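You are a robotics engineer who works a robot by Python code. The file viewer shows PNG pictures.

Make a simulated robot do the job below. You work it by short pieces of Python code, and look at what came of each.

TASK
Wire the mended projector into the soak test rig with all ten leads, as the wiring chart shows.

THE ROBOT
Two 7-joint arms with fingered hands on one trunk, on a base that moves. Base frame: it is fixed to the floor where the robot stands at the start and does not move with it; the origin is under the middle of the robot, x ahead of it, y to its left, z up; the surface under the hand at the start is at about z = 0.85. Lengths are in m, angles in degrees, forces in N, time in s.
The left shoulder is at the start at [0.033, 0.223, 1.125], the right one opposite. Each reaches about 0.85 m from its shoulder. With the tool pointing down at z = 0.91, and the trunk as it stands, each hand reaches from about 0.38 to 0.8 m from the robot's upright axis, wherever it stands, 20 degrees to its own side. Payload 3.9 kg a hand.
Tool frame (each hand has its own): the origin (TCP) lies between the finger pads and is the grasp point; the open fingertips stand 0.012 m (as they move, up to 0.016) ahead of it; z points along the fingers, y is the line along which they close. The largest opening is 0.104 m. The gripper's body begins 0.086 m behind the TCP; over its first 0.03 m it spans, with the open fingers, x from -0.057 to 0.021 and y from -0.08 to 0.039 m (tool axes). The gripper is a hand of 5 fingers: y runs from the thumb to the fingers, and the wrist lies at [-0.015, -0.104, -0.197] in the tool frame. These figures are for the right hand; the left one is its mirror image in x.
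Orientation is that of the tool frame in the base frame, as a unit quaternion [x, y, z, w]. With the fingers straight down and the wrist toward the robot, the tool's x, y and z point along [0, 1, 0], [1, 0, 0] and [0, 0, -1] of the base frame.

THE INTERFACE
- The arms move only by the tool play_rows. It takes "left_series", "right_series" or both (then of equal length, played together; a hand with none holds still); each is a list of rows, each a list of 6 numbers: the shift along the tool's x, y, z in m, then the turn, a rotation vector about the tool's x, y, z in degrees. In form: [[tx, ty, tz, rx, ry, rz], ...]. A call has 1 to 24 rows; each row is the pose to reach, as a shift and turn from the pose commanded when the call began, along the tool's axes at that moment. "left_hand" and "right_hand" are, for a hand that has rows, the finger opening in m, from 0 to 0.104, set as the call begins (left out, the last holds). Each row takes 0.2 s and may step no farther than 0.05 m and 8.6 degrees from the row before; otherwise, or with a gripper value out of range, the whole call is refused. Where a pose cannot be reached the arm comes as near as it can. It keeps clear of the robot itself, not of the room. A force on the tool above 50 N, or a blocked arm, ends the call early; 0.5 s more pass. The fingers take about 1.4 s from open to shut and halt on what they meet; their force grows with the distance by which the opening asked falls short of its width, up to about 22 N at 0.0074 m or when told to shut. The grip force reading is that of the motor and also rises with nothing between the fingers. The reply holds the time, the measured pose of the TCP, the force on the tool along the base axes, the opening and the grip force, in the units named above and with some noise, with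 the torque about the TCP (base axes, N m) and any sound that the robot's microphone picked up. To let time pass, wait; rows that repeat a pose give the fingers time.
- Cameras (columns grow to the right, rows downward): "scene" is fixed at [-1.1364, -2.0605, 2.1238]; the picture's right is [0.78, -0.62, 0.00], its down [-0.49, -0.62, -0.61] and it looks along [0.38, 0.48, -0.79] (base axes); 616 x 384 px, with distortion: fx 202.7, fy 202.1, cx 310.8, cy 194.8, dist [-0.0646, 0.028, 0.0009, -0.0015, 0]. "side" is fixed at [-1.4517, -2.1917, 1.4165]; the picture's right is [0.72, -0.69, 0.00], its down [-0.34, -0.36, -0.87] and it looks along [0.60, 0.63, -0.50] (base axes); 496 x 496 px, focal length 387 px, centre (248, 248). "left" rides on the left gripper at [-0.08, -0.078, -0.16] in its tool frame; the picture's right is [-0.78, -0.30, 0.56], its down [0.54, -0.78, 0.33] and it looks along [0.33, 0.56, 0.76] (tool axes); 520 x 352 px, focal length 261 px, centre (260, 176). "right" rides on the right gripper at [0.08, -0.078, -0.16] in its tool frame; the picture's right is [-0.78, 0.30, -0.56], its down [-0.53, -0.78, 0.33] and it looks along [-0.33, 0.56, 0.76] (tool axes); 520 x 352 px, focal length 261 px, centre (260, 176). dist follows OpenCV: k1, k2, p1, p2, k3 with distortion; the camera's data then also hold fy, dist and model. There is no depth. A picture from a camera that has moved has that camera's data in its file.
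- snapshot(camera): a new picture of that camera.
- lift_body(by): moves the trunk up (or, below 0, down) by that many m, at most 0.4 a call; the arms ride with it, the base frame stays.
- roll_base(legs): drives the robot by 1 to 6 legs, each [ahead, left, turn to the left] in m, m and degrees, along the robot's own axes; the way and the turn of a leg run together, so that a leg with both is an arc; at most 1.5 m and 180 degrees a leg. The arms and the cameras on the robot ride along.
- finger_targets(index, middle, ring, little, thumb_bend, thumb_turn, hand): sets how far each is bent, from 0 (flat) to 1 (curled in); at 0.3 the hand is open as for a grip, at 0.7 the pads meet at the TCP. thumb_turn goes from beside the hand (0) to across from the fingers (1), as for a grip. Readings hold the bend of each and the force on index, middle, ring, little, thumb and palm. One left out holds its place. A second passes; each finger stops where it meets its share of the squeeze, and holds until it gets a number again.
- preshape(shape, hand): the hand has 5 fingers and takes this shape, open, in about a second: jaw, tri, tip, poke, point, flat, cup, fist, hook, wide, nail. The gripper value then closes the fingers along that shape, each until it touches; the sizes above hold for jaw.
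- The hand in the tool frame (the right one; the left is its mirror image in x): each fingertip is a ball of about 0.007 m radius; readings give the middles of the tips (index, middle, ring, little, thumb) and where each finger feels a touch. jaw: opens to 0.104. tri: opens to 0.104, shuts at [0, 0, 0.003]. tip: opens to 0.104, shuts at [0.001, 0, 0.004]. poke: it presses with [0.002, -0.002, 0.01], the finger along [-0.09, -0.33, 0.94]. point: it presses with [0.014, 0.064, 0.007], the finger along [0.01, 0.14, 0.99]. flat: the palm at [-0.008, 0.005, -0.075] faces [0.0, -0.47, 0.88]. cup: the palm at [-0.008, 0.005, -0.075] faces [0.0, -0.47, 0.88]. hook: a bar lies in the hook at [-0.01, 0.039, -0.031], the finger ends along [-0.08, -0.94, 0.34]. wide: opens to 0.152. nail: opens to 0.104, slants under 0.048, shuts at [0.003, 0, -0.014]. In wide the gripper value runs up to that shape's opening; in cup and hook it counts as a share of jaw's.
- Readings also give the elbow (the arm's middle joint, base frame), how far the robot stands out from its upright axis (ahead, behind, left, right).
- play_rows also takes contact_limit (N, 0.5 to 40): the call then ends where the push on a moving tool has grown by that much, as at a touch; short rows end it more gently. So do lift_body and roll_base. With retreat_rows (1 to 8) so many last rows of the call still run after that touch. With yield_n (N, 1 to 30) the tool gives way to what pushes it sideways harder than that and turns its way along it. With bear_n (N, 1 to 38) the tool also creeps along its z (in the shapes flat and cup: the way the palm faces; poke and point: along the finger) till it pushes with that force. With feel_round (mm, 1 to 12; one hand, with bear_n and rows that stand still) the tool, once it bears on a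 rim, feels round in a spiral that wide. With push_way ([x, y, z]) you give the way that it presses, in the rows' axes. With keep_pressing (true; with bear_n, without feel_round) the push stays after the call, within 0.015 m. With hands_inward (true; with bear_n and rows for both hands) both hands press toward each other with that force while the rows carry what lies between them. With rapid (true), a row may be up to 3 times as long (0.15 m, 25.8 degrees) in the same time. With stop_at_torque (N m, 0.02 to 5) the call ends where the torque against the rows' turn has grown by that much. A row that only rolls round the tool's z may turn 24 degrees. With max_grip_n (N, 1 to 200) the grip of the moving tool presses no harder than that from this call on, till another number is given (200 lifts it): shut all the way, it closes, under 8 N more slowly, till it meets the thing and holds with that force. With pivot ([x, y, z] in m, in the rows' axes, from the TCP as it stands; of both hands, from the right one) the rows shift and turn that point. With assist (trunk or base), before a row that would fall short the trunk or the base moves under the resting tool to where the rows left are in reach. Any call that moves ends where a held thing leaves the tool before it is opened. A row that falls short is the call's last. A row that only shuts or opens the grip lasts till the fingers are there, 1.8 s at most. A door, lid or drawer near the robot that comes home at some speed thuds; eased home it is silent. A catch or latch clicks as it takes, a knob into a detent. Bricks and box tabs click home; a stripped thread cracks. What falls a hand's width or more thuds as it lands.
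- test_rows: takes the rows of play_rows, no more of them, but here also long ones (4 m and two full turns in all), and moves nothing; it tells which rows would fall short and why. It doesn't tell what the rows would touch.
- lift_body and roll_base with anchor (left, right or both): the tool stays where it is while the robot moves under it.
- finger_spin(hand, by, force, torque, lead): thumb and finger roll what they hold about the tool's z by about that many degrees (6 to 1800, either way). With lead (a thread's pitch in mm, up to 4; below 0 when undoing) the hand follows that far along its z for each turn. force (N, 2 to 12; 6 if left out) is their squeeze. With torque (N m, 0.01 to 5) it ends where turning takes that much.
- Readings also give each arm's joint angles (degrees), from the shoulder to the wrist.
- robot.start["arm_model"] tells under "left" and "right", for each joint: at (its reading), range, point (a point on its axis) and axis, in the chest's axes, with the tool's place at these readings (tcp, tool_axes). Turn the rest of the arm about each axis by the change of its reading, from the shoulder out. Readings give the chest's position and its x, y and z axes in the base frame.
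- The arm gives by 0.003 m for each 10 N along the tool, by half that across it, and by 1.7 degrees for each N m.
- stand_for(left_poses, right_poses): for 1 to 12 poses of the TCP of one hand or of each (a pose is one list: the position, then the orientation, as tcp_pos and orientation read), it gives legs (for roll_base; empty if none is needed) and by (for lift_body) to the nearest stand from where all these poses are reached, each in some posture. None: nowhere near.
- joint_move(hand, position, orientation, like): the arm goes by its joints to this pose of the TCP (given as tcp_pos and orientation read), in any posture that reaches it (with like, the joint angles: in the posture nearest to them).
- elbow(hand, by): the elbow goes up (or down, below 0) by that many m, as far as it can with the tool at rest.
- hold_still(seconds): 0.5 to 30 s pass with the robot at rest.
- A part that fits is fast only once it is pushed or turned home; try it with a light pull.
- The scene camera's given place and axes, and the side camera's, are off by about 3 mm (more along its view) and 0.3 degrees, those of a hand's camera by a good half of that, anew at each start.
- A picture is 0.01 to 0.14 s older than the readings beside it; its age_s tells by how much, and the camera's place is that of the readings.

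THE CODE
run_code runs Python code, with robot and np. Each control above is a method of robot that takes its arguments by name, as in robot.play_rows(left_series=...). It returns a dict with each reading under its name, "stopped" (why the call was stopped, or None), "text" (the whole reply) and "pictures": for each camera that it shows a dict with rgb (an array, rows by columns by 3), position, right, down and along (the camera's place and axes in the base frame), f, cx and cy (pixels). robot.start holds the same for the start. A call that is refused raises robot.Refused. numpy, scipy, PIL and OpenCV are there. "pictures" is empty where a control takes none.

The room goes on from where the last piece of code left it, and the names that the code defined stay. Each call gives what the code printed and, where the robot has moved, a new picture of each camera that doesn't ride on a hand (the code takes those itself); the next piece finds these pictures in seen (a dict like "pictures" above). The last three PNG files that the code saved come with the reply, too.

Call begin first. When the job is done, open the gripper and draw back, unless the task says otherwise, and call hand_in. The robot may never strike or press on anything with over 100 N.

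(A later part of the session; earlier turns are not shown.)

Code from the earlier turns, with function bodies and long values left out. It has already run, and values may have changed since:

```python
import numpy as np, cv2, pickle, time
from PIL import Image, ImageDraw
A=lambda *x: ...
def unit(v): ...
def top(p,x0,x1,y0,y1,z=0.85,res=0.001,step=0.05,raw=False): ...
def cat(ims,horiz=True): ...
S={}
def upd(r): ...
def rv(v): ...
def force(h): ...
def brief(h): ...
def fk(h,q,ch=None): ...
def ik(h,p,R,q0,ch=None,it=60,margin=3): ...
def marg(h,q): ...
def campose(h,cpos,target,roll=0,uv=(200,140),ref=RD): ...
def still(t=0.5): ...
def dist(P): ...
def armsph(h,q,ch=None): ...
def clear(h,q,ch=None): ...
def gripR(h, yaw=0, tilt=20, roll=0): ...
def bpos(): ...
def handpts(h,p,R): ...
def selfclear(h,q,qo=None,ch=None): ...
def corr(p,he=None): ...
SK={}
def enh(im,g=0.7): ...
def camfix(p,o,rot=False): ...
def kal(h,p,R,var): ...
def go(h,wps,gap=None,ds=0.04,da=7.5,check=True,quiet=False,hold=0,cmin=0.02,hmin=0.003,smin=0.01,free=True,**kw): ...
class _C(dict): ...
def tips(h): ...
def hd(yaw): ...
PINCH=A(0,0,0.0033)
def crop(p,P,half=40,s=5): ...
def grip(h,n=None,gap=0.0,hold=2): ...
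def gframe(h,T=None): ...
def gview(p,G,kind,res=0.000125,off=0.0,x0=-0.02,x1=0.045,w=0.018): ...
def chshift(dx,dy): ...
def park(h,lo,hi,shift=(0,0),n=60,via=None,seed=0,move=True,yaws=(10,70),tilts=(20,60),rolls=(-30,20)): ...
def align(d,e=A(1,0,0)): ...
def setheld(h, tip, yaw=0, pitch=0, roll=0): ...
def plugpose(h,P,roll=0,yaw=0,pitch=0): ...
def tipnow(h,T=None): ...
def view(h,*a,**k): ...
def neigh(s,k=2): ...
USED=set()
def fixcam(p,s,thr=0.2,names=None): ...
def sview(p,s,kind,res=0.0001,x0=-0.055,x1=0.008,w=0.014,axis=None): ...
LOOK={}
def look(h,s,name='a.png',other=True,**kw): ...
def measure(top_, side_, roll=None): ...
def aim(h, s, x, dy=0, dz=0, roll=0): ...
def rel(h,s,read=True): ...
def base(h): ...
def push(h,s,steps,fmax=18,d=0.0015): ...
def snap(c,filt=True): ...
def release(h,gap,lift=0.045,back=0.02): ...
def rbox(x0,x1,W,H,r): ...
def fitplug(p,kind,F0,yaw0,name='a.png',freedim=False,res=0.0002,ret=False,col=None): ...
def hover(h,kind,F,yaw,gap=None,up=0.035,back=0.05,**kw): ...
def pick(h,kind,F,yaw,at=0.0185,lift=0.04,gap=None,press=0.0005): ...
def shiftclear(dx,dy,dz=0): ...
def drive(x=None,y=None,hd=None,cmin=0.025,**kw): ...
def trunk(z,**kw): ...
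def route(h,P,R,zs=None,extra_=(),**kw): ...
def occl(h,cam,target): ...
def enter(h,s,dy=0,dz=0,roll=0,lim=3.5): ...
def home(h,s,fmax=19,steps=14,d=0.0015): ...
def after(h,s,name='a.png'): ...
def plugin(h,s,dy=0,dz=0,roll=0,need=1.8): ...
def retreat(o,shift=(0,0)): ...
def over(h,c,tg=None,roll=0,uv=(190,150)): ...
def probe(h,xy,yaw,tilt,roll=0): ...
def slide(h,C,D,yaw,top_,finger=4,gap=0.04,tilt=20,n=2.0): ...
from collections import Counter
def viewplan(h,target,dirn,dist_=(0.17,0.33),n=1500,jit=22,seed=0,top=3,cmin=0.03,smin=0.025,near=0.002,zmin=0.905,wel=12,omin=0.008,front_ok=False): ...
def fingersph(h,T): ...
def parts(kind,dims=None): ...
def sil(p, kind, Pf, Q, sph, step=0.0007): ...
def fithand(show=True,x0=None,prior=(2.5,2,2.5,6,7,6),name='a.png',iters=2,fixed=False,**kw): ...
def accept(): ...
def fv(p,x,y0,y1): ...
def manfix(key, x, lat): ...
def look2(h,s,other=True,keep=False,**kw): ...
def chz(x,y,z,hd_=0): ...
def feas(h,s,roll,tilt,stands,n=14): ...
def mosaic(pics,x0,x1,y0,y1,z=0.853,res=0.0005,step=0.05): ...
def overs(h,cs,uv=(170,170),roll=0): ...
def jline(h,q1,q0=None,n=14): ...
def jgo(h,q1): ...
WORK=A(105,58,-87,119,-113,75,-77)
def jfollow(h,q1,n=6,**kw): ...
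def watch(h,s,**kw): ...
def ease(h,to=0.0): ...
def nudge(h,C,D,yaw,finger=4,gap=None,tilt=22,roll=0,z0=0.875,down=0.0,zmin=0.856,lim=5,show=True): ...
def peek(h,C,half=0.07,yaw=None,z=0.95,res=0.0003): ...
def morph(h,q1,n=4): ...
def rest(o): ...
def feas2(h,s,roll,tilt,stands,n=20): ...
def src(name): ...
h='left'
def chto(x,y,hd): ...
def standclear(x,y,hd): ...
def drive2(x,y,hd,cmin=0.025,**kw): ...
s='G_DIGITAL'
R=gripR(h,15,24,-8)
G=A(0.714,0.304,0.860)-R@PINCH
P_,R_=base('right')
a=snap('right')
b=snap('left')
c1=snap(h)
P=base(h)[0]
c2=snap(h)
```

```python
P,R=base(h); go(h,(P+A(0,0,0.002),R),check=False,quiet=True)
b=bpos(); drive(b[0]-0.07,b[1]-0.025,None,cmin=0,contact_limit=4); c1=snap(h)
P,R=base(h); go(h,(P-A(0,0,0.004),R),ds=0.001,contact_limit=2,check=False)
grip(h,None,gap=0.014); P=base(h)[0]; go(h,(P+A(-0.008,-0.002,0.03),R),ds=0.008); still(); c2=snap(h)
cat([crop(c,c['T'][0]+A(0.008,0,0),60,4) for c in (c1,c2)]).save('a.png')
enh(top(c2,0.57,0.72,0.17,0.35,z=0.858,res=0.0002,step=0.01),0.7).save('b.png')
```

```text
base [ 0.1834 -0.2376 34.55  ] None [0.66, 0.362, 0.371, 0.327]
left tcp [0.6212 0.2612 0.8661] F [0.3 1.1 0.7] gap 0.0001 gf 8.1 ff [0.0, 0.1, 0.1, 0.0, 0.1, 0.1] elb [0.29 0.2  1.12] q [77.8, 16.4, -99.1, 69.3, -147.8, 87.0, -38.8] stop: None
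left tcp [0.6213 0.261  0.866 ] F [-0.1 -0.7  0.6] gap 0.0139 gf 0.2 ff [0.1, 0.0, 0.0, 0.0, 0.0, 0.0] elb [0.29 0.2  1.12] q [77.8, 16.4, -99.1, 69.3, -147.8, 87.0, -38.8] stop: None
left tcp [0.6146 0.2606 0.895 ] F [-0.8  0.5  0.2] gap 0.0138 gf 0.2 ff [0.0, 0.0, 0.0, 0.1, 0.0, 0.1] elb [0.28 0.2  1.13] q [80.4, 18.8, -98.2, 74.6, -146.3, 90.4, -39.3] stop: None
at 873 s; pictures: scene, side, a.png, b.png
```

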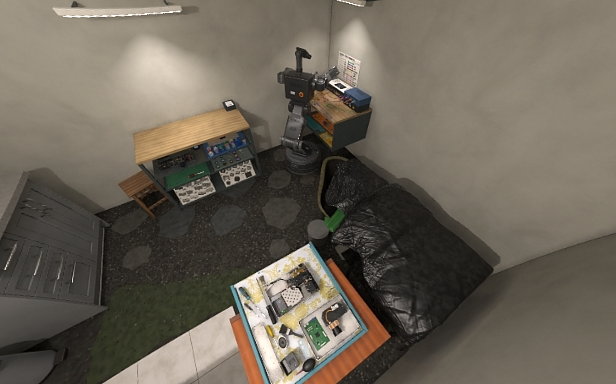

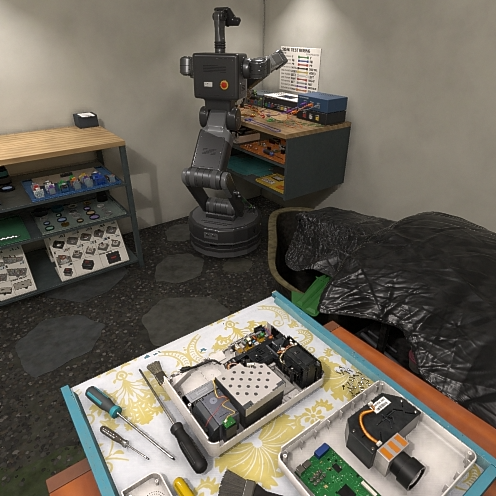

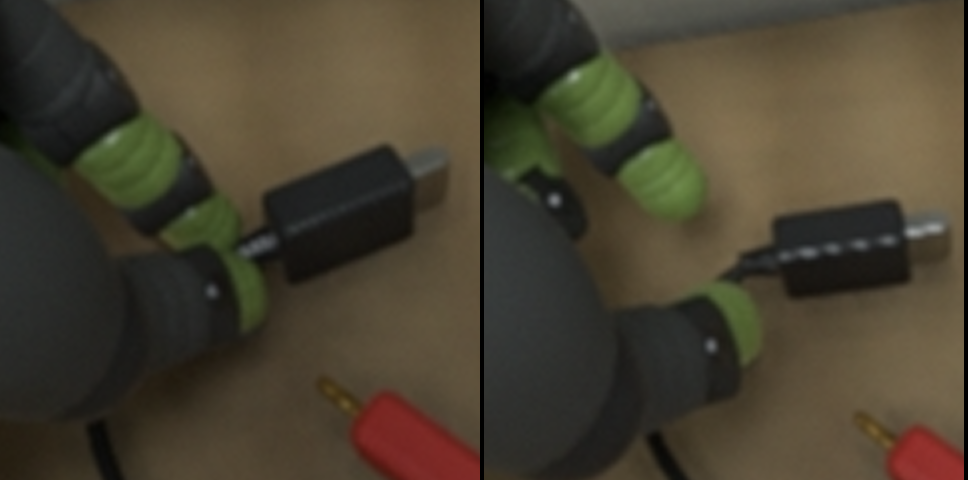

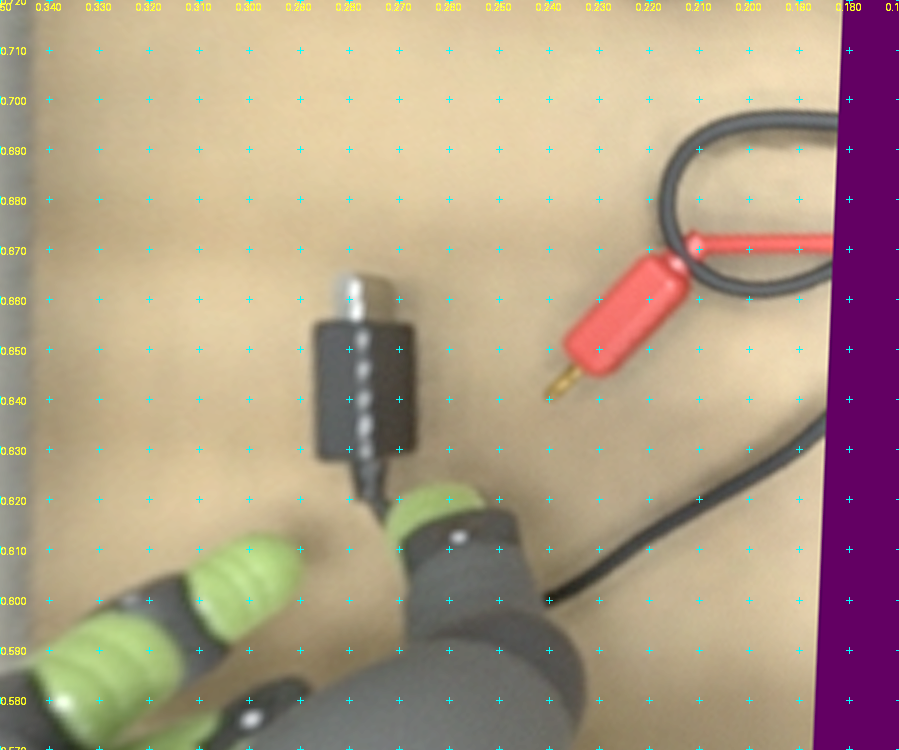

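```python
R=gripR(h,0,24); G=A(0.640,0.275,0.8625)-R@PINCH
go(h,[(G+A(0,0,0.025),R),(G,R)],ds=0.004,gap=0.021,contact_limit=2.5); still(); c0=snap(h)
grip(h,4); P=base(h)[0]
go(h,[(P+A(0,0,0.003),R),(P+A(0,-0.013,0.003),R),(P+A(0,-0.013,0.0),R)],ds=0.003,contact_limit=3,check=False)
grip(h,None,gap=0.027); still(); c1=snap(h); P=base(h)[0]
P[2]=0.8735; go(h,[(P,R),(P+A(0,0.018,0),R)],ds=0.002,contact_limit=3,check=False); still(); c2=snap(h)
go(h,(base(h)[0]+A(-0.01,-0.004,0.025),R),ds=0.008); still(); c3=snap(h)
cat([crop(c,c['T'][0]+A(0.008,0,0),45,4) for c in (c0,c1,c2,c3)]).save('a.png')
```

```text
left tcp [0.6392 0.2752 0.865 ] F [ 0.1 -0.2  0. ] gap 0.0182 gf 0.0 ff [0.1, 0.1, 0.1, 0.1, 0.0, 0.0] elb [0.26 0.22 1.12] q [78.6, 23.0, -96.7, 70.0, -142.6, 69.3, -53.3] stop: None
left tcp [0.6392 0.2754 0.8649] F [-0.2 -0.4 -0.5] gap 0.0078 gf 4.4 ff [4.1, 0.0, 0.0, 0.0, 4.0, 0.0] elb [0.26 0.22 1.12] q [78.6, 23.1, -96.8, 70.0, -142.7, 69.3, -53.3] stop: None
left tcp [0.638  0.2624 0.8653] F [-0.1  0.4 -0.5] gap 0.0078 gf 4.3 ff [4.1, 0.0, 0.0, 0.0, 4.0, 0.0] elb [0.26 0.22 1.12] q [78.6, 22.6, -96.9, 71.8, -143.1, 71.0, -51.7] stop: None
left tcp [0.638  0.2625 0.8654] F [-0.   1.1 -0.2] gap 0.0268 gf 0.0 ff [0.1, 0.1, 0.0, 0.1, 0.4, 0.1] elb [0.26 0.22 1.12] q [78.6, 22.6, -96.9, 71.8, -143.1, 71.0, -51.8] stop: None
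left tcp [0.6379 0.2802 0.8731] F [-0.   0.4 -0.8] gap 0.0263 gf 0.1 ff [0.0, 0.1, 0.1, 0.1, 0.0, 0.1] elb [0.26 0.22 1.12] q [79.4, 23.5, -96.4, 70.0, -141.9, 69.4, -54.4] stop: None
left tcp [0.6303 0.2757 0.898 ] F [-0.4  0.1 -0.5] gap 0.0263 gf 0.1 ff [0.0, 0.0, 0.1, 0.0, 0.0, 0.0] elb [0.24 0.23 1.14] q [81.6, 26.0, -95.8, 75.6, -140.8, 72.8, -54.1] stop: None
at 889 s; pictures: scene, side, a.png
```

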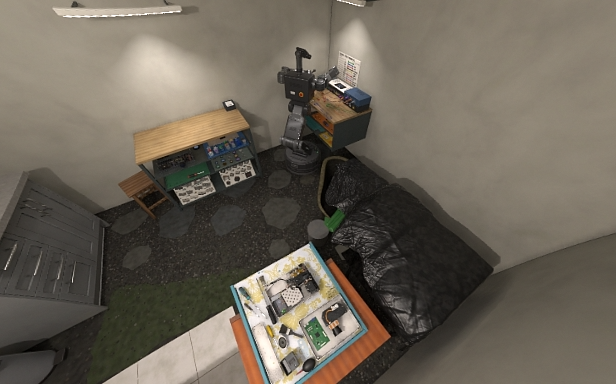

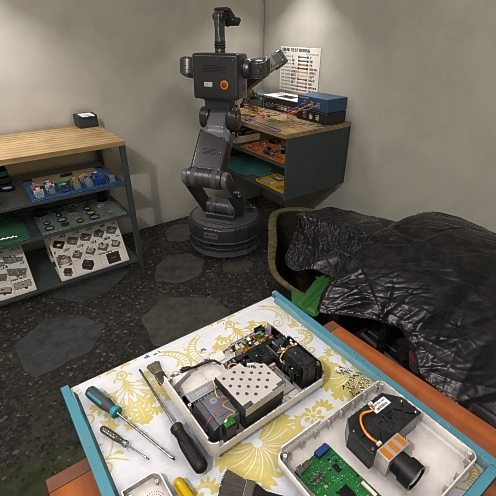

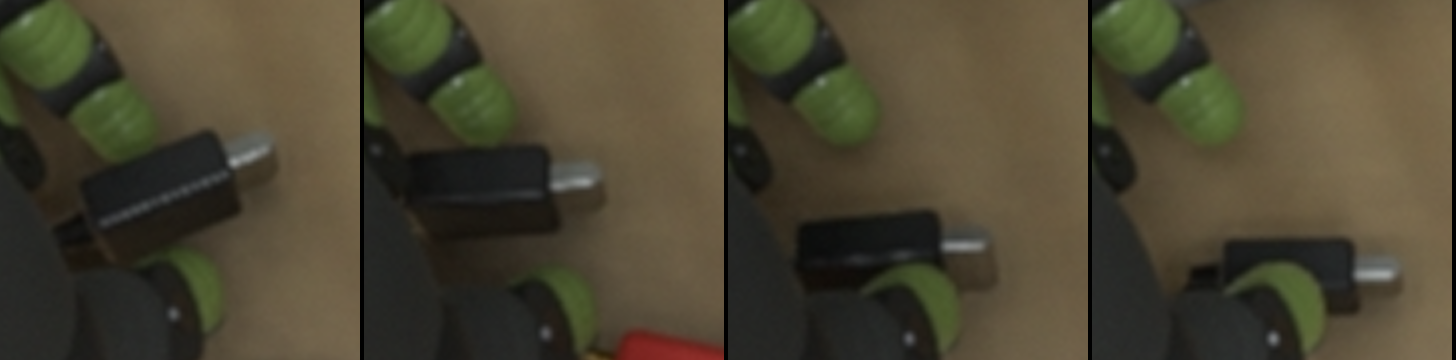

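```python
P,R=base(h); go(h,(A(0.612,0.262,0.895),R),ds=0.01); still(); c2=snap(h)
enh(top(c2,0.59,0.69,0.21,0.33,z=0.870,res=0.00015,step=0.01),0.7).save('b.png'); print(c2['position'])
```

```text
left tcp [0.6114 0.2634 0.8949] F [0.4 0.7 0.9] gap 0.0263 gf 0.0 ff [0.0, 0.0, 0.1, 0.0, 0.0, 0.1] elb [0.23 0.24 1.14] q [81.2, 28.4, -96.3, 82.0, -142.2, 75.4, -50.8] stop: None
[0.6198 0.1839 1.0722]
at 890 s; pictures: scene, side, b.png
```

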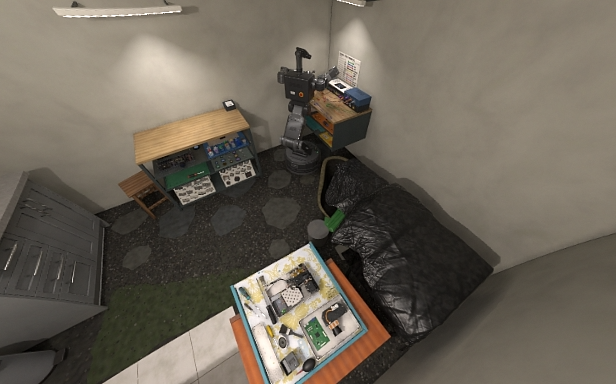

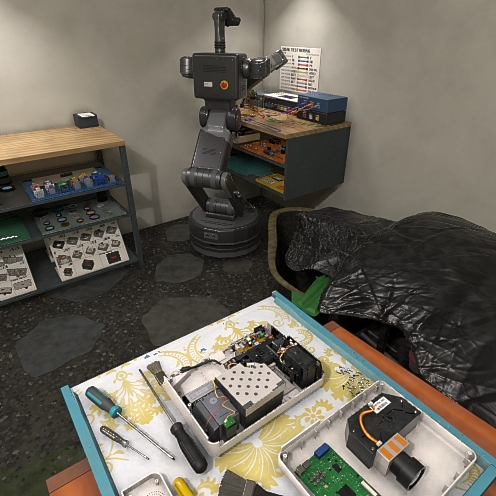

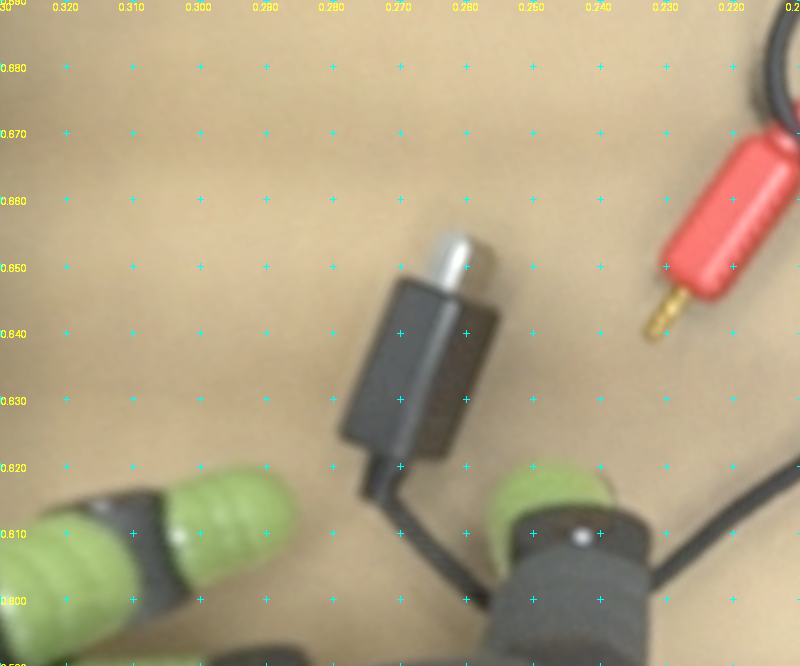

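```python
R=gripR(h,5,24); n_=A(0.342,0.94,0); Cc=A(0.6345,0.270,0.8615)
go(h,(None,R),gap=0.023,quiet=True); still()
t=A(S['left_fingertips'])[4]; print(t); t[0]=0; t[2]=0.0033
P0=Cc-n_*0.015-R@t
go(h,[(P0+A(0,0,0.025),R),(P0,R)],ds=0.004,contact_limit=2.5); still(); c0=snap(h); P0=base(h)[0]
go(h,[(P0+n_*0.002,R),(P0+n_*0.011+A(0,0,0.007),R)],ds=0.0015,contact_limit=3,check=False); still(); c1=snap(h)
go(h,[(P0+n_*0.018+A(0,0,0.011),R)],ds=0.0015,contact_limit=3,check=False); still(); c2=snap(h)
go(h,(A(0.612,0.268,0.895),gripR(h,0,24)),ds=0.008); still(); c3=snap(h)
cat([crop(c,A(0.635,0.275,0.86),45,4) for c in (c0,c1,c2,c3)]).save('a.png')
```

```text
[ 0.0001 -0.0203  0.0029]
left tcp [0.6263 0.2759 0.8645] F [1.  0.4 0.5] gap 0.0223 gf 0.0 ff [0.0, 0.0, 0.1, 0.0, 0.0, 0.1] elb [0.25 0.22 1.12] q [78.4, 23.3, -96.7, 71.9, -143.0, 73.8, -48.8] stop: None
left tcp [0.6305 0.2842 0.8719] F [ 0.2 -0.2  0.6] gap 0.0223 gf 0.0 ff [0.0, 0.0, 0.0, 0.1, 0.0, 0.0] elb [0.25 0.22 1.12] q [79.1, 23.2, -96.3, 69.9, -142.0, 72.8, -50.7] stop: None
left tcp [0.6323 0.2935 0.8758] F [0.3 0.1 0. ] gap 0.0223 gf 0.0 ff [0.0, 0.0, 0.0, 0.0, 0.0, 0.1] elb [0.26 0.22 1.13] q [79.5, 23.2, -96.0, 68.5, -141.5, 72.0, -51.9] stop: None
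left tcp [0.6118 0.2683 0.8946] F [-0.3 -0.4  0. ] gap 0.0223 gf 0.0 ff [0.0, 0.0, 0.1, 0.0, 0.0, 0.0] elb [0.23 0.24 1.14] q [81.3, 28.8, -96.3, 81.2, -141.8, 74.6, -51.7] stop: None
at 902 s; pictures: scene, side, a.png
```

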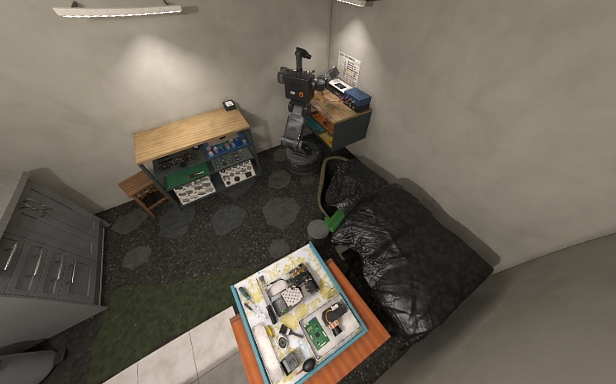

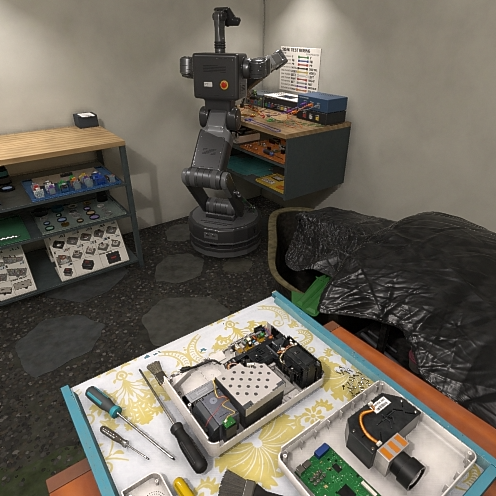

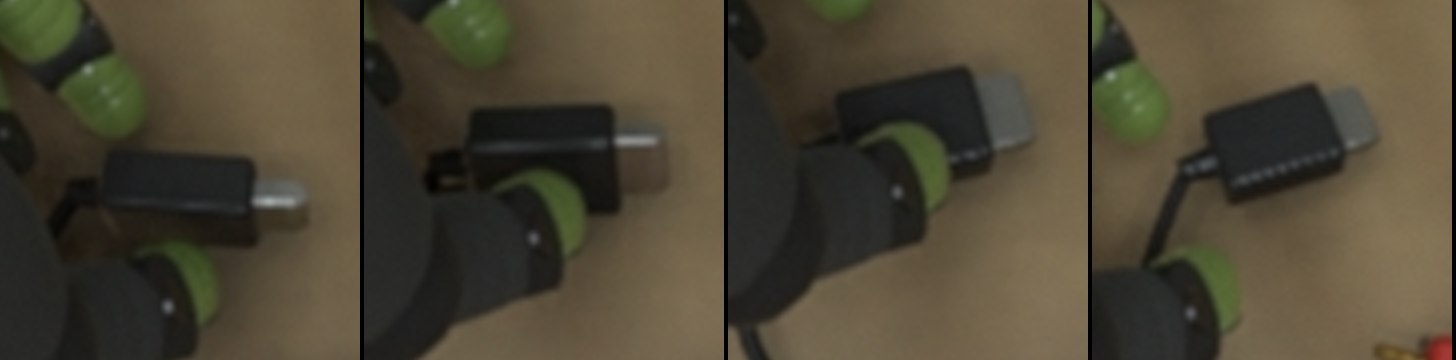

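```python
F,yaw,im=fitplug(c3,'hdmi',A(0.651,0.283),-3); F,yaw,im=fitplug(snap(h),'hdmi',F,yaw)
R=gripR(h,yaw,24); G=A(F[0],F[1],0.8625)-hd(yaw)*0.018; hp,r=handpts(h,G,R); print(0.35-(hp[:,1]+r).max())
```

```text
plug front [0.6521 0.2844 0.8558] yaw -2.3 score 279 []
  plug front [0.652  0.2844 0.8558] yaw -2.7 score 278 []
0.019707977505030783
at 902 s; pictures: a.png
```

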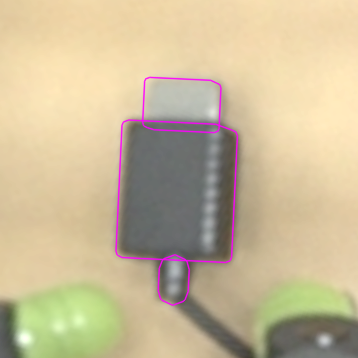

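```python
im=pick('left','hdmi',F,yaw,at=0.017,gap=0.025,press=0.001); im.save('a.png'); print(force('left'))
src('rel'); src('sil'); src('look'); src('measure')
```

```text
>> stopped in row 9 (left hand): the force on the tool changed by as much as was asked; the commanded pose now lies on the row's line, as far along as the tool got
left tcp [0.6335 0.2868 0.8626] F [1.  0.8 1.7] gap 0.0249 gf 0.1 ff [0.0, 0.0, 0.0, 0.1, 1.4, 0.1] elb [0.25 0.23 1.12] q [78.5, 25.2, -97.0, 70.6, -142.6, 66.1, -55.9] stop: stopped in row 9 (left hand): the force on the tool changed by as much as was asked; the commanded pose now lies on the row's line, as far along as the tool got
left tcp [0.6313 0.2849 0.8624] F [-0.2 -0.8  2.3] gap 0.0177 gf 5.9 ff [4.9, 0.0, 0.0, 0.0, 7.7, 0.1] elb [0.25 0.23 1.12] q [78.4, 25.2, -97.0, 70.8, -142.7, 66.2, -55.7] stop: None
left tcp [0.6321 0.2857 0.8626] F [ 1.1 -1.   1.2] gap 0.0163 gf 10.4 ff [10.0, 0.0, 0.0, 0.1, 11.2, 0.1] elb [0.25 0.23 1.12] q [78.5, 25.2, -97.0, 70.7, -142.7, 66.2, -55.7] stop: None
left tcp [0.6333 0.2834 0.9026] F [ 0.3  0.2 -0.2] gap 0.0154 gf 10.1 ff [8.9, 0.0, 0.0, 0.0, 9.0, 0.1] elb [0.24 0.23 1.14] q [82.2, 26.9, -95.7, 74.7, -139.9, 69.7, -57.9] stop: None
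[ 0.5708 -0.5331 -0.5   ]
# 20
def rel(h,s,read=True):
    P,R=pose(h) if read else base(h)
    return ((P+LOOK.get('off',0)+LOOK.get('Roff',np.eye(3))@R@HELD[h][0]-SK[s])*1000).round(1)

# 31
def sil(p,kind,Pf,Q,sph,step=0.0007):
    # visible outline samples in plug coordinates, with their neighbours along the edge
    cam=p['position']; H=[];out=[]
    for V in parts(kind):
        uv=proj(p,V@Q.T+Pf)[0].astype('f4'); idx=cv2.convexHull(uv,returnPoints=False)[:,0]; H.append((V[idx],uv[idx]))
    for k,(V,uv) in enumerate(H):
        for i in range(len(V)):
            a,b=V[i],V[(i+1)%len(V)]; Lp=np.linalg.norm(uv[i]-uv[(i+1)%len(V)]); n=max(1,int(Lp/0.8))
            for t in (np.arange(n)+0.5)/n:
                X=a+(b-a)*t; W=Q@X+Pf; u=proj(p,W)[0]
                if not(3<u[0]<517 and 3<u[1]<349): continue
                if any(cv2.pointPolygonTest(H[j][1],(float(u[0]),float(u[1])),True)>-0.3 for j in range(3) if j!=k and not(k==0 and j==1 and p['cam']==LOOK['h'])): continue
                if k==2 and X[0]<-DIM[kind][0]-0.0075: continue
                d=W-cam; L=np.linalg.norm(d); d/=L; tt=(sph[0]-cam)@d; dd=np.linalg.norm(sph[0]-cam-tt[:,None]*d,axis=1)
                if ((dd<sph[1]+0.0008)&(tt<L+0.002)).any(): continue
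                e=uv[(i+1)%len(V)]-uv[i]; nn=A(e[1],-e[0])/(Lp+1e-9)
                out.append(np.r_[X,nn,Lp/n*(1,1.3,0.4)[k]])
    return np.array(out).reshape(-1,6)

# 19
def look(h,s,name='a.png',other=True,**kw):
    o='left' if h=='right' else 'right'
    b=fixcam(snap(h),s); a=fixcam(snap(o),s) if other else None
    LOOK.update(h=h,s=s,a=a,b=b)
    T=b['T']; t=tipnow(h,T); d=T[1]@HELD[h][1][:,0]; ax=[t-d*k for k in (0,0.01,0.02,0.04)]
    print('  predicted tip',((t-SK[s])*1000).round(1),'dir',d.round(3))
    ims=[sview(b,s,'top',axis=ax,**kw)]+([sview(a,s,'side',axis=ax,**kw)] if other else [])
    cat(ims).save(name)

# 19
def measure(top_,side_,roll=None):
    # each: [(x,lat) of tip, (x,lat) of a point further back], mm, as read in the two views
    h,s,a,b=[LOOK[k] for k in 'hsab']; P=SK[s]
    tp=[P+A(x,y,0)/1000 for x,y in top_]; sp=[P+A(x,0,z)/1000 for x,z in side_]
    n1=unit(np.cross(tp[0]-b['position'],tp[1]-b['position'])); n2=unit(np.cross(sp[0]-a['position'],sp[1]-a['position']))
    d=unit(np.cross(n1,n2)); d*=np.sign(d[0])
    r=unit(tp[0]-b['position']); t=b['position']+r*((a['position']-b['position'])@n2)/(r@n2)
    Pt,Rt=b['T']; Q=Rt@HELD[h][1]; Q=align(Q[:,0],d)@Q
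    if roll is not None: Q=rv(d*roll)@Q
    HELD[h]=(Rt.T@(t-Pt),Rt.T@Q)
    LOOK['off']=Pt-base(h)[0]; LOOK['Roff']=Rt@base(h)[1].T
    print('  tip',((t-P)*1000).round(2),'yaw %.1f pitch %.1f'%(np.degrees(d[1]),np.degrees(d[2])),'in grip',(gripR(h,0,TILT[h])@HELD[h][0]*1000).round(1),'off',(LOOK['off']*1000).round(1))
at 913 s; pictures: scene, side, a.png
```

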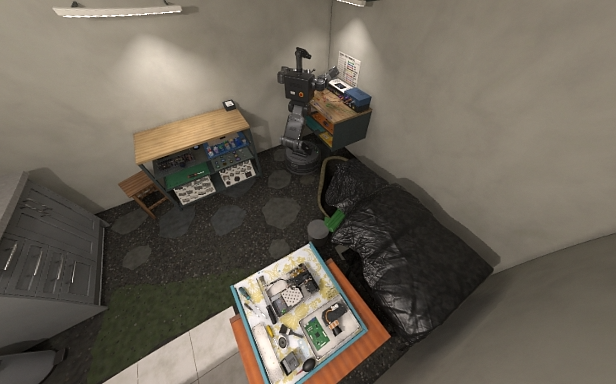

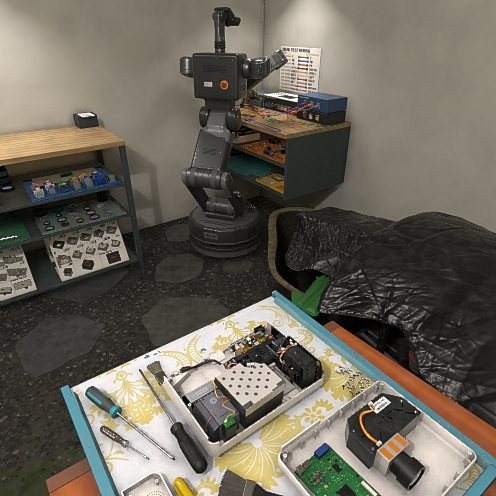

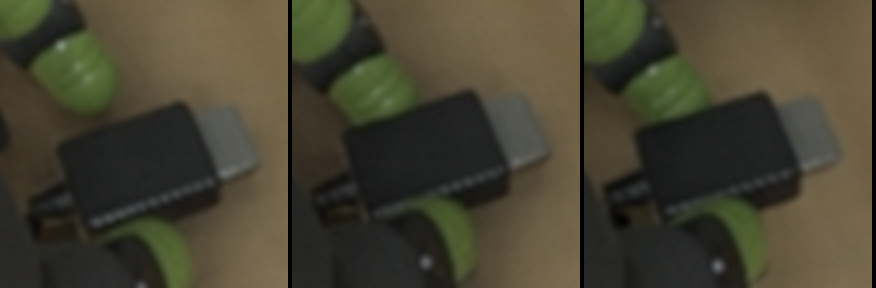

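```python
code='''
def viewsearch(o,target,dirn,ch,qother,q0s,dist_=(0.19,0.4),n=1500,jit=14,seed=0,cmin=0.026,smin=0.022,wel=25,az=0.42,top=3,zmin=0.9):
    g=np.random.default_rng(seed); C=[]; why=Counter()
    for i in range(n):
        d=rv(g.normal(0,jit/1.5,3))@unit(dirn); D=g.uniform(*dist_); cam=A(target)+d*D
        if cam[2]<0.912 or d[0]>-0.15 or d[0]<-az or dist(cam)[0]<0.03+cmin: why['cam']+=1; continue
        uv=[(g.uniform(40,190),g.uniform(40,310)),(g.uniform(150,470),g.uniform(35,85))][g.random()<0.3]
        q0=q0s[g.integers(len(q0s))]; R0=fk(o,q0,ch)[1]
        P,R=campose(o,cam,target,roll=g.uniform(-150,150),uv=uv,ref=R0)
        hp,r=handpts(o,P,R); wr=P+R@A(-0.015 if o=='right' else 0.015,-0.104,-0.197)
        if (dist(hp)-r).min()<0.02 or (hp[:,2]-r).min()<zmin or dist(wr)[0]<0.048+cmin: why['hand']+=1; continue
        q,e=ik(o,P,R,q0,ch,it=25)
        if e>1e-3 or marg(o,q)<4: why['ik']+=1; continue
        if clear(o,q,ch)<cmin: why['arm']+=1; continue
        if selfclear(o,q,qother,ch)<smin: why['self']+=1; continue
        el=np.degrees(np.arcsin(d[2])); mag=np.sqrt(1+((uv[0]-260)**2+(uv[1]-176)**2)/261**2)
        C.append((abs(el)/wel+D/mag/0.04,P,R,q,el,D,uv,cam))
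    C.sort(key=lambda c:c[0])
    for c in C[:top]: print('   %.2f'%c[0],c[1].round(3),'cam',c[7].round(3),'el %.0f D %.2f'%c[4:6],np.round(c[6]),c[3].round(0))
    if not C: print(why)
    return C
'''
open('lib44.py','w').write(code); exec(compile(code,'lib44.py','exec'))
Pi,Ri=plugpose('left',SK[s]+A(-0.005,0,0)); qr=A(S['right_joint angles'])
import time
for st in [(0.255,-0.21,1.196,35),(0.27,-0.17,1.196,48),(0.28,-0.13,1.196,60)]:
    t0=time.time(); ch=chz(*st); ql,e=ik('left',Pi,Ri,A([75,12,-85,62,-148,75,-62]),ch)
    print(st,ql.round(0),round(e,4),'clear %.3f'%clear('left',ql,ch))
    viewsearch('right',SK[s]-A(0.01,0,0),(-0.3,-0.92,0.2),ch,ql,[qr,A(WORK),A([33,42,-59,113,-62,2,-23])],n=5000); print(time.time()-t0)
```

```text
(0.255, -0.21, 1.196, 35) [  75.   17.  -84.   64. -148.   74.  -62.] 0.0 clear 0.044
   5.35 [0.827 0.17  1.   ] cam [0.695 0.048 0.924] el 9 D 0.26 [83. 64.] [ 41.  13. -42.  78. -33.  -7.   8.]
   5.88 [0.818 0.163 1.007] cam [0.67  0.045 0.958] el 16 D 0.27 [ 48. 122.] [ 42.  16. -44.  83. -22. -13.  17.]
   6.66 [0.652 0.186 0.948] cam [ 0.706 -0.001  0.931] el 9 D 0.30 [ 97. 233.] [  82.   24. -108.   90.  -26.   -0.  -11.]
10.787431955337524
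(0.27, -0.17, 1.196, 48) [  75.   -1.  -86.   55. -149.   72.  -64.] 0.0 clear 0.044
   6.66 [0.653 0.186 0.949] cam [ 0.706 -0.001  0.931] el 9 D 0.30 [ 97. 233.] [  81.   47. -109.  111.  -21.  -12.  -18.]
   6.70 [0.638 0.184 0.934] cam [ 0.671 -0.008  0.925] el 7 D 0.32 [124. 307.] [  82.   46. -109.  110.  -10.   -8.   -7.]
   7.49 [0.641 0.146 0.955] cam [ 0.689 -0.042  0.94 ] el 9 D 0.35 [ 98. 258.] [  84.   53. -111.  118.  -16.  -10.  -17.]
11.489335060119629
(0.28, -0.13, 1.196, 60) [  74.  -18.  -88.   46. -149.   69.  -67.] 0.0 clear 0.044
   6.52 [0.62  0.195 0.956] cam [0.716 0.03  0.995] el 23 D 0.29 [ 50. 157.] [  54.   65.  -78.  131. -149.   33.   70.]
   6.66 [0.654 0.186 0.951] cam [ 0.706 -0.001  0.931] el 9 D 0.30 [ 97. 233.] [ 66.  70. -98. 127. -21. -17. -26.]
   6.70 [0.64  0.184 0.938] cam [ 0.671 -0.008  0.925] el 7 D 0.32 [124. 307.] [ 65.  70. -96. 126. -14. -12.  -9.]
11.703244686126709
at 913 s; pictures: none, as the robot has not moved
```

```python
st=(0.255,-0.212,1.196,35); ch=chz(*st); ql,e=ik('left',Pi,Ri,A([75,12,-85,62,-148,75,-62]),ch)
C=viewsearch('right',SK[s]-A(0.01,0,0),(-0.3,-0.92,0.2),ch,ql,[A([41,13,-42,78,-60,25,8]),A([82,24,-108,90,-60,25,-11]),A([60,20,-70,85,-100,40,30])],n=16000,dist_=(0.2,0.33),top=14)
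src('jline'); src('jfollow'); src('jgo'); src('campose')
```

```text
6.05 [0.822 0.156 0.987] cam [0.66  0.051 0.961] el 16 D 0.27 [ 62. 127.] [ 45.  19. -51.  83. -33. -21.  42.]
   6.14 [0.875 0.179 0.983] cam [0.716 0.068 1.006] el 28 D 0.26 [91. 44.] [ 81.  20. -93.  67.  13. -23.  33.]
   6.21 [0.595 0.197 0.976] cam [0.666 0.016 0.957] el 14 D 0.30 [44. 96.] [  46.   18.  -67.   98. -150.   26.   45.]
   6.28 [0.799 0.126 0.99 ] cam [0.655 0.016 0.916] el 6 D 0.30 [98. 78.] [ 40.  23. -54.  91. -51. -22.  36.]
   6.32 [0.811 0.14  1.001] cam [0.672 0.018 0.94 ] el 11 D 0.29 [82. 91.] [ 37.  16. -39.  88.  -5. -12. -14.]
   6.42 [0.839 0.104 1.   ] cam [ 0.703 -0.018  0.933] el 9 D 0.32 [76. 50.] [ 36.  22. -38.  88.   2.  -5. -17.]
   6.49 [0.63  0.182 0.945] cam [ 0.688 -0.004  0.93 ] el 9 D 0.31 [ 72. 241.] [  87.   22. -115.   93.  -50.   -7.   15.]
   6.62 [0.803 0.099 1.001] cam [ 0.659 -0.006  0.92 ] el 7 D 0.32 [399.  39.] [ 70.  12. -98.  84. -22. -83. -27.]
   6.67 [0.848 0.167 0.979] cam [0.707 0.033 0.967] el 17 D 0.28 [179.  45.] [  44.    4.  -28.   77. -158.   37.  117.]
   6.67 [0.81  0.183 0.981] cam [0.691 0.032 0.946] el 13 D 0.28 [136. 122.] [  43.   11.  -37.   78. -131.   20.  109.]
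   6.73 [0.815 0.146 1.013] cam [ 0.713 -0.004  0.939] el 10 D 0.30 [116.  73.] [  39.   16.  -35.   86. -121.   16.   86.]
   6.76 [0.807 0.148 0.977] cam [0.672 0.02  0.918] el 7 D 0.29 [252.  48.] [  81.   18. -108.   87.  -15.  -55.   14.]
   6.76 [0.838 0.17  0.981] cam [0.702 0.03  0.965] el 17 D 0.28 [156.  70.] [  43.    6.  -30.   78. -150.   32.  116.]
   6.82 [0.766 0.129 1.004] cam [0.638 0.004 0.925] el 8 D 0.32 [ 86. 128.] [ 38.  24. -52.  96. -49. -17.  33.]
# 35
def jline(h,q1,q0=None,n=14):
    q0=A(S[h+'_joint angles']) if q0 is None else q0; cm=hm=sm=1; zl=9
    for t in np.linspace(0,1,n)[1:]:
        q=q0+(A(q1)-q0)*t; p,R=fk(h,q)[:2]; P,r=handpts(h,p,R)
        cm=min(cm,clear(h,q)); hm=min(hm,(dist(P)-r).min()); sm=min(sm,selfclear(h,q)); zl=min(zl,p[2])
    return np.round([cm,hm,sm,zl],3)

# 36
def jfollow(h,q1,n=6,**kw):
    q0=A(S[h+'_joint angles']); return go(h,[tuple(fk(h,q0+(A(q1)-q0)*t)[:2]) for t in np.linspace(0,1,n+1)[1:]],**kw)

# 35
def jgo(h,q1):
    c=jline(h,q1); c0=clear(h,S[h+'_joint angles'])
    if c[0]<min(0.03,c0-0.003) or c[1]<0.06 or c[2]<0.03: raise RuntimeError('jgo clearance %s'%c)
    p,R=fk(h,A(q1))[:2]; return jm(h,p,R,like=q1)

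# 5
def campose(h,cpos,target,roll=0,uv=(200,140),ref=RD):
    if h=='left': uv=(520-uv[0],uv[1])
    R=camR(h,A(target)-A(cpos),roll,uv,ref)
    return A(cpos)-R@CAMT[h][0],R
at 913 s; pictures: none, as the robot has not moved
```

```python
Q1=A([90,35,-95,115,-125,65,-100]); Q2=A([75,40,-70,115,-120,50,-10]); Q3=A([62,30,-45,105,-125,35,95]); QV=A([43,11,-37,78,-131,20,109])
qq=A(S['right_joint angles'])
for q in (Q1,Q2,Q3): print(jline('right',q,qq), fk('right',q)[0].round(3), fk('right',q)[2][3].round(2)); qq=q
```

```text
[0.059 0.055 0.115 0.915] [0.571 0.    0.962] [ 0.65 -0.39  1.18]
[0.083 0.11  0.063 0.971] [0.584 0.072 1.105] [ 0.65 -0.42  1.13]
[0.056 0.197 0.068 1.118] [0.683 0.094 1.201] [ 0.63 -0.38  1.06]
at 913 s; pictures: none, as the robot has not moved
```

```python
P_,R_=base('right'); go('right',(P_+A(-0.02,-0.03,0.05),R_))
for q in (Q1,Q2,Q3): print(jline('right',q)); morph('right',q,4)
```

```text
right tcp [ 0.6451 -0.0328  0.9933] F [ 0.  -0.1  0.7] gap 0.0047 gf 0.0 ff [0.0, 0.1, 0.0, 0.0, 0.0, 0.0] elb [ 0.62 -0.27  1.26] q [105.2, 12.7, -125.5, 119.1, -155.4, 95.2, -137.9] stop: None
[0.106 0.082 0.114 0.942]
right tcp [0.5722 0.0002 0.963 ] F [0.2 0.1 0.1] gap 0.0047 gf 0.0 ff [0.0, 0.0, 0.1, 0.0, 0.0, 0.0] elb [ 0.65 -0.39  1.17] q [87.1, 34.9, -91.3, 114.9, -125.6, 67.6, -101.6] stop: None
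[0.081 0.11  0.063 0.971]
right tcp [0.5834 0.0695 1.1058] F [-0.2 -0.1 -0.5] gap 0.0047 gf 0.0 ff [0.1, 0.0, 0.0, 0.0, 0.0, 0.1] elb [ 0.64 -0.42  1.11] q [72.0, 38.7, -66.1, 115.3, -120.7, 53.0, -11.4] stop: None
[0.056 0.199 0.067 1.119]
right tcp [0.6832 0.0924 1.2046] F [-0.1  0.6  0. ] gap 0.0047 gf 0.0 ff [0.0, 0.1, 0.0, 0.0, 0.1, 0.0] elb [ 0.63 -0.39  1.07] q [63.4, 30.6, -46.5, 105.4, -126.1, 34.6, 97.2] stop: None
at 934 s; pictures: scene, side
```

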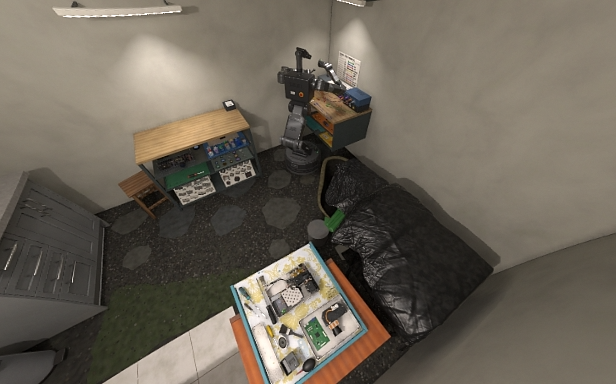

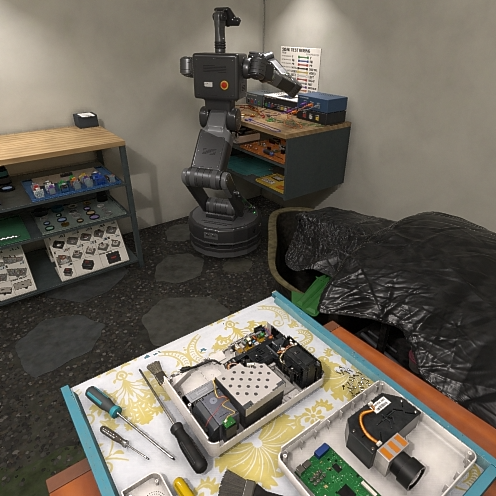

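```python
go(h,(A(0.645,0.245,0.905),gripR(h,0,24)),ds=0.01)
b=bpos(); drive2(0.255,-0.212,b[2],contact_limit=5)
LOOK.clear(); go(h,plugpose(h,SK[s]+A(-0.015,0,0)),ds=0.006,contact_limit=3,hmin=0); print(clear(h,S['left_joint angles']))
for q in (A([55,15,-40,90,-131,22,105]),QV): print(jline('right',q),fk('right',q)[0])
print(jline('right',QV,A([55,15,-40,90,-131,22,105])))
```

```text
left tcp [0.6446 0.2455 0.9055] F [-0.2  0.2  0.5] gap 0.0149 gf 10.2 ff [9.2, 0.0, 0.0, 0.0, 9.1, 0.1] elb [0.27 0.22 1.14] q [82.2, 22.1, -95.6, 75.4, -140.4, 75.9, -52.6] stop: None
   left clear 0.036 tcp [0.716 0.27  0.907] elb [0.34 0.25 1.14]
   right clear 0.006 tcp [0.753 0.119 1.205] elb [ 0.7  -0.36  1.07]
Traceback (most recent call last):
  File "code154", line 2, in <module>
    b=bpos(); drive2(0.255,-0.212,b[2],contact_limit=5)
              ~~~~~~^^^^^^^^^^^^^^^^^^^^^^^^^^^^^^^^^^^
RuntimeError: stand clearance
at 935 s; pictures: scene, side
```

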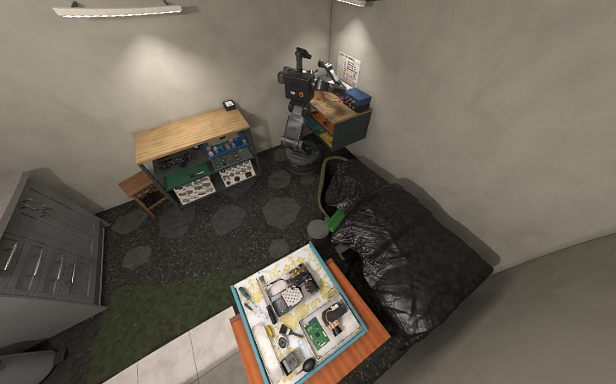

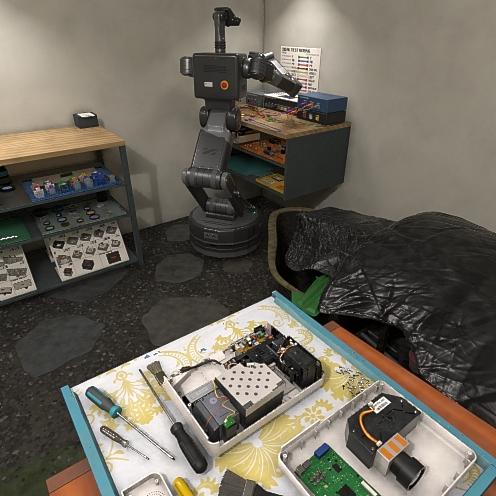

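```python
b=bpos(); ch=chto(0.255,-0.212,b[2])
def plugclear(h,q,ch=None):
    P,r=armsph(h,q,ch); m=1
    for n in USED:
        for x,dz in ((0.01,0),(0.03,0),(0.05,-0.005),(0.07,-0.015),(0.085,-0.03)):
            m=min(m,(np.linalg.norm(P-(SK[n]+A(-x,0,dz)),axis=1)-r).min()-0.006)
    return m
for q in (Q3,A([62,15,-45,100,-125,30,100]),A([70,12,-52,95,-125,25,100]),A([55,10,-42,88,-128,22,105]),QV):
    p,R,pts,_=fk('right',q,ch); print(q,'tcp',p.round(3),'elb',pts[3].round(3),'wr',pts[5].round(3),'clear %.3f plug %.3f self %.3f'%(clear('right',q,ch),plugclear('right',q,ch),selfclear('right',q,ql,ch)))
```

```text
[  62.   30.  -45.  105. -125.   35.   95.] tcp [0.756 0.118 1.201] elb [ 0.698 -0.358  1.062] wr [ 0.701 -0.098  1.218] clear 0.002 plug 0.041 self 0.098
[  62.   15.  -45.  100. -125.   30.  100.] tcp [0.668 0.194 1.23 ] elb [ 0.673 -0.277  1.048] wr [ 0.654 -0.029  1.221] clear 0.021 plug 0.084 self 0.093
[  70.   12.  -52.   95. -125.   25.  100.] tcp [0.637 0.228 1.261] elb [ 0.679 -0.25   1.086] wr [0.634 0.005 1.243] clear 0.055 plug 0.127 self 0.075
[  55.   10.  -42.   88. -128.   22.  105.] tcp [0.728 0.221 1.159] elb [ 0.645 -0.263  1.012] wr [0.687 0.002 1.153] clear 0.040 plug 0.083 self 0.040
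[  43.   11.  -37.   78. -131.   20.  109.] tcp [0.807 0.182 0.985] elb [ 0.613 -0.294  0.961] wr [ 0.729 -0.023  1.029] clear 0.046 plug 0.046 self 0.023
at 935 s; pictures: none, as the robot has not moved
```

```python
Q4=A([70,12,-52,95,-125,25,100]); Q5=A([55,10,-42,88,-128,22,105])
print(jline('right',Q4)); morph('right',Q4,3)
b=bpos(); drive2(0.255,-0.212,b[2],contact_limit=5)
LOOK.clear(); go(h,plugpose(h,SK[s]+A(-0.013,0,0)),ds=0.006,contact_limit=3,hmin=0); print(clear(h,S['left_joint angles']))
print(jline('right',Q5),jline('right',QV,Q5))
```

```text
[0.057 0.131 0.049 1.209]
right tcp [0.5653 0.2045 1.2593] F [-1.   0.9  0.1] gap 0.0047 gf 0.0 ff [0.0, 0.0, 0.0, 0.1, 0.0, 0.1] elb [ 0.6  -0.27  1.08] q [68.2, 10.2, -49.3, 94.9, -124.1, 27.1, 96.4] stop: None
   left clear 0.035 tcp [0.715 0.271 0.906] elb [0.34 0.25 1.14]
   right clear 0.057 tcp [0.635 0.23  1.261] elb [ 0.67 -0.24  1.08]
base [ 0.2584 -0.2128 34.75  ] None [0.675, 0.362, 0.399, 0.337]
left tcp [0.7339 0.2903 0.8894] F [0.1 0.3 0.1] gap 0.0155 gf 9.9 ff [9.0, 0.0, 0.0, 0.0, 9.1, 0.0] elb [0.35 0.23 1.13] q [81.0, 19.2, -95.7, 66.3, -140.0, 70.7, -56.1] stop: None
0.04336814270267418
[0.041 0.102 0.043 1.158] [ 0.042  0.035 -0.029  0.984]
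at 943 s; pictures: scene, side
```

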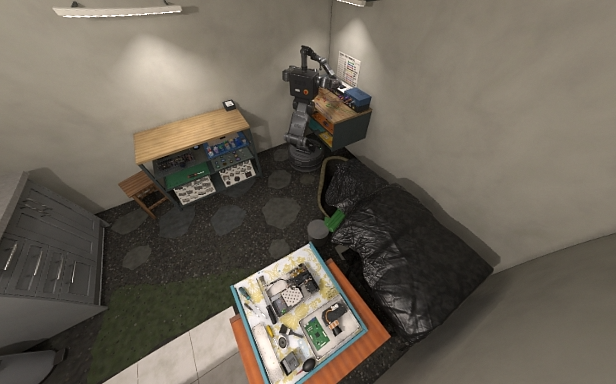

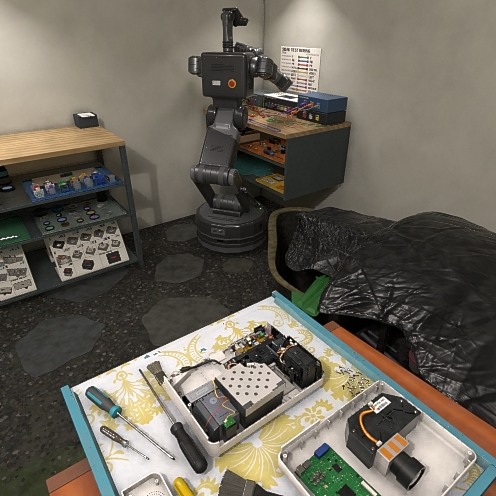

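```python
code='''
def plugclear(h,q,ch=None):
    P,r=armsph(h,q,ch); p,R=fk(h,q,ch)[:2]; P2,r2=handpts(h,p,R); P=np.r_[P,P2]; r=np.r_[r,r2]
    Q=np.array([SK[n]+A(-x,0,dz) for n in USED for x,dz in ((0.01,0),(0.03,0),(0.05,-0.005),(0.07,-0.015),(0.085,-0.03))])
    return (np.linalg.norm(P[:,None]-Q[None],axis=2)-r[:,None]).min()-0.006
def qscore(h,q):
    p,R=fk(h,q)[:2]; P,r=handpts(h,p,R)
    return min(clear(h,q),(dist(P)-r).min()+0.005,selfclear(h,q)+0.006,plugclear(h,q)+0.005,(P[:,2]-r).min()-0.87)
def jplan(h,q1,n=120,sd=14,seed=0,q0=None):
    g=np.random.default_rng(seed); q0=A(S[h+'_joint angles']) if q0 is None else A(q0); q1=A(q1); cap=min(0.045,qscore(h,q0),qscore(h,q1))
    def sc(v,lim):
        m=1
        for a,b in ((v,q1),(v,q0)):
            for t in np.linspace(0,1,9)[:-1]:
                m=min(m,qscore(h,a+(b-a)*t))
                if m<lim: return m
        return m
    bv=(q0+q1)/2; bs=sc(bv,-9)
    for i in range(n):
        if bs>=cap: break
        v=bv+g.normal(0,sd*(1 if i<n/2 else 0.5),7)
        if marg(h,v)<6 or v[5]<12: continue
        m=sc(v,bs)
        if m>bs: bv,bs=v,m
    print('  via',bv.round(0),'score %.3f cap %.3f'%(bs,cap)); return bv,bs
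def jtrack(h,qs,step=14):
    for q1 in qs:
        q0=A(S[h+'_joint angles']); n=int(np.ceil(np.abs(A(q1)-q0).max()/step))
        for t in np.linspace(0,1,n+1)[1:]:
            q=q0+(A(q1)-q0)*t; p,R,pts,_=fk(h,q); go(h,(p,R),quiet=True)
            dz=pts[3][2]-S[h+'_elbow'][2]
            if abs(dz)>0.015: r=upd(robot.elbow(hand=h,by=float(dz)))
    brief(h)
'''
open('lib45.py','w').write(code); exec(compile(code,'lib45.py','exec'))
print(qscore('right',QV), selfclear('right',QV))
v,sc=jplan('right',QV)
```

```text
0.032953556819732784 0.026953556819732785
  via [130.  14.   2. 109. -93.  20. 140.] score 0.033 cap 0.033
at 943 s; pictures: none, as the robot has not moved
```

```python
q0=A(S['right_joint angles']); res_=[]
for sd in range(1,7):
    v,sc=jplan('right',QV,sd=7,seed=sd,n=150); res_.append((np.abs(v-q0).max()+np.abs(v-QV).max()+(1000 if sc<0.03 else 0),v)); print(fk('right',v)[0].round(2),res_[-1][0].round())
v=min(res_,key=lambda r:r[0])[1]
```

```text
via [  57.   11.  -23.   77. -140.   47.   70.] score 0.031 cap 0.033
[0.92 0.13 1.13] 65.0
  via [  64.    9.  -30.   51. -113.   43.  107.] score 0.033 cap 0.033
[0.9  0.17 1.01] 71.0
  via [  85.   -6.   23.   69. -100.   26.  107.] score 0.040 cap 0.033
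[ 0.92 -0.04  1.58] 132.0
  via [  52.   10.  -26.   76. -150.   40.  106.] score 0.033 cap 0.033
[0.91 0.13 1.05] 47.0
  via [  40.    8.  -12.   85. -151.   22.  114.] score 0.034 cap 0.033
[0.94 0.07 1.1 ] 63.0
  via [  97.   10.   -3.   76. -150.   31.   96.] score 0.034 cap 0.033
[ 0.87 -0.1   1.7 ] 100.0
at 943 s; pictures: none, as the robot has not moved
```

```python
jtrack('right',[v,QV],step=10); print(qscore('right',A(S['right_joint angles'])))
still(); a=snap('right'); Image.fromarray(a['rgb']).resize((1040,704),Image.LANCZOS).save('b.png')
look2(h,s,prior=(2.5,2,2.5,3,10,8))
```

```text
NOT MOVED: clearance arm 0.018 hand 0.089 self 0.045 [  55.   15.  -35.   76. -150.   37.  115.]
Traceback (most recent call last):
  File "code159", line 1, in <module>
    jtrack('right',[v,QV],step=10); print(qscore('right',A(S['right_joint angles'])))
    ~~~~~~^^^^^^^^^^^^^^^^^^^^^^^^
RuntimeError: clearance
at 946 s; pictures: scene, side
```

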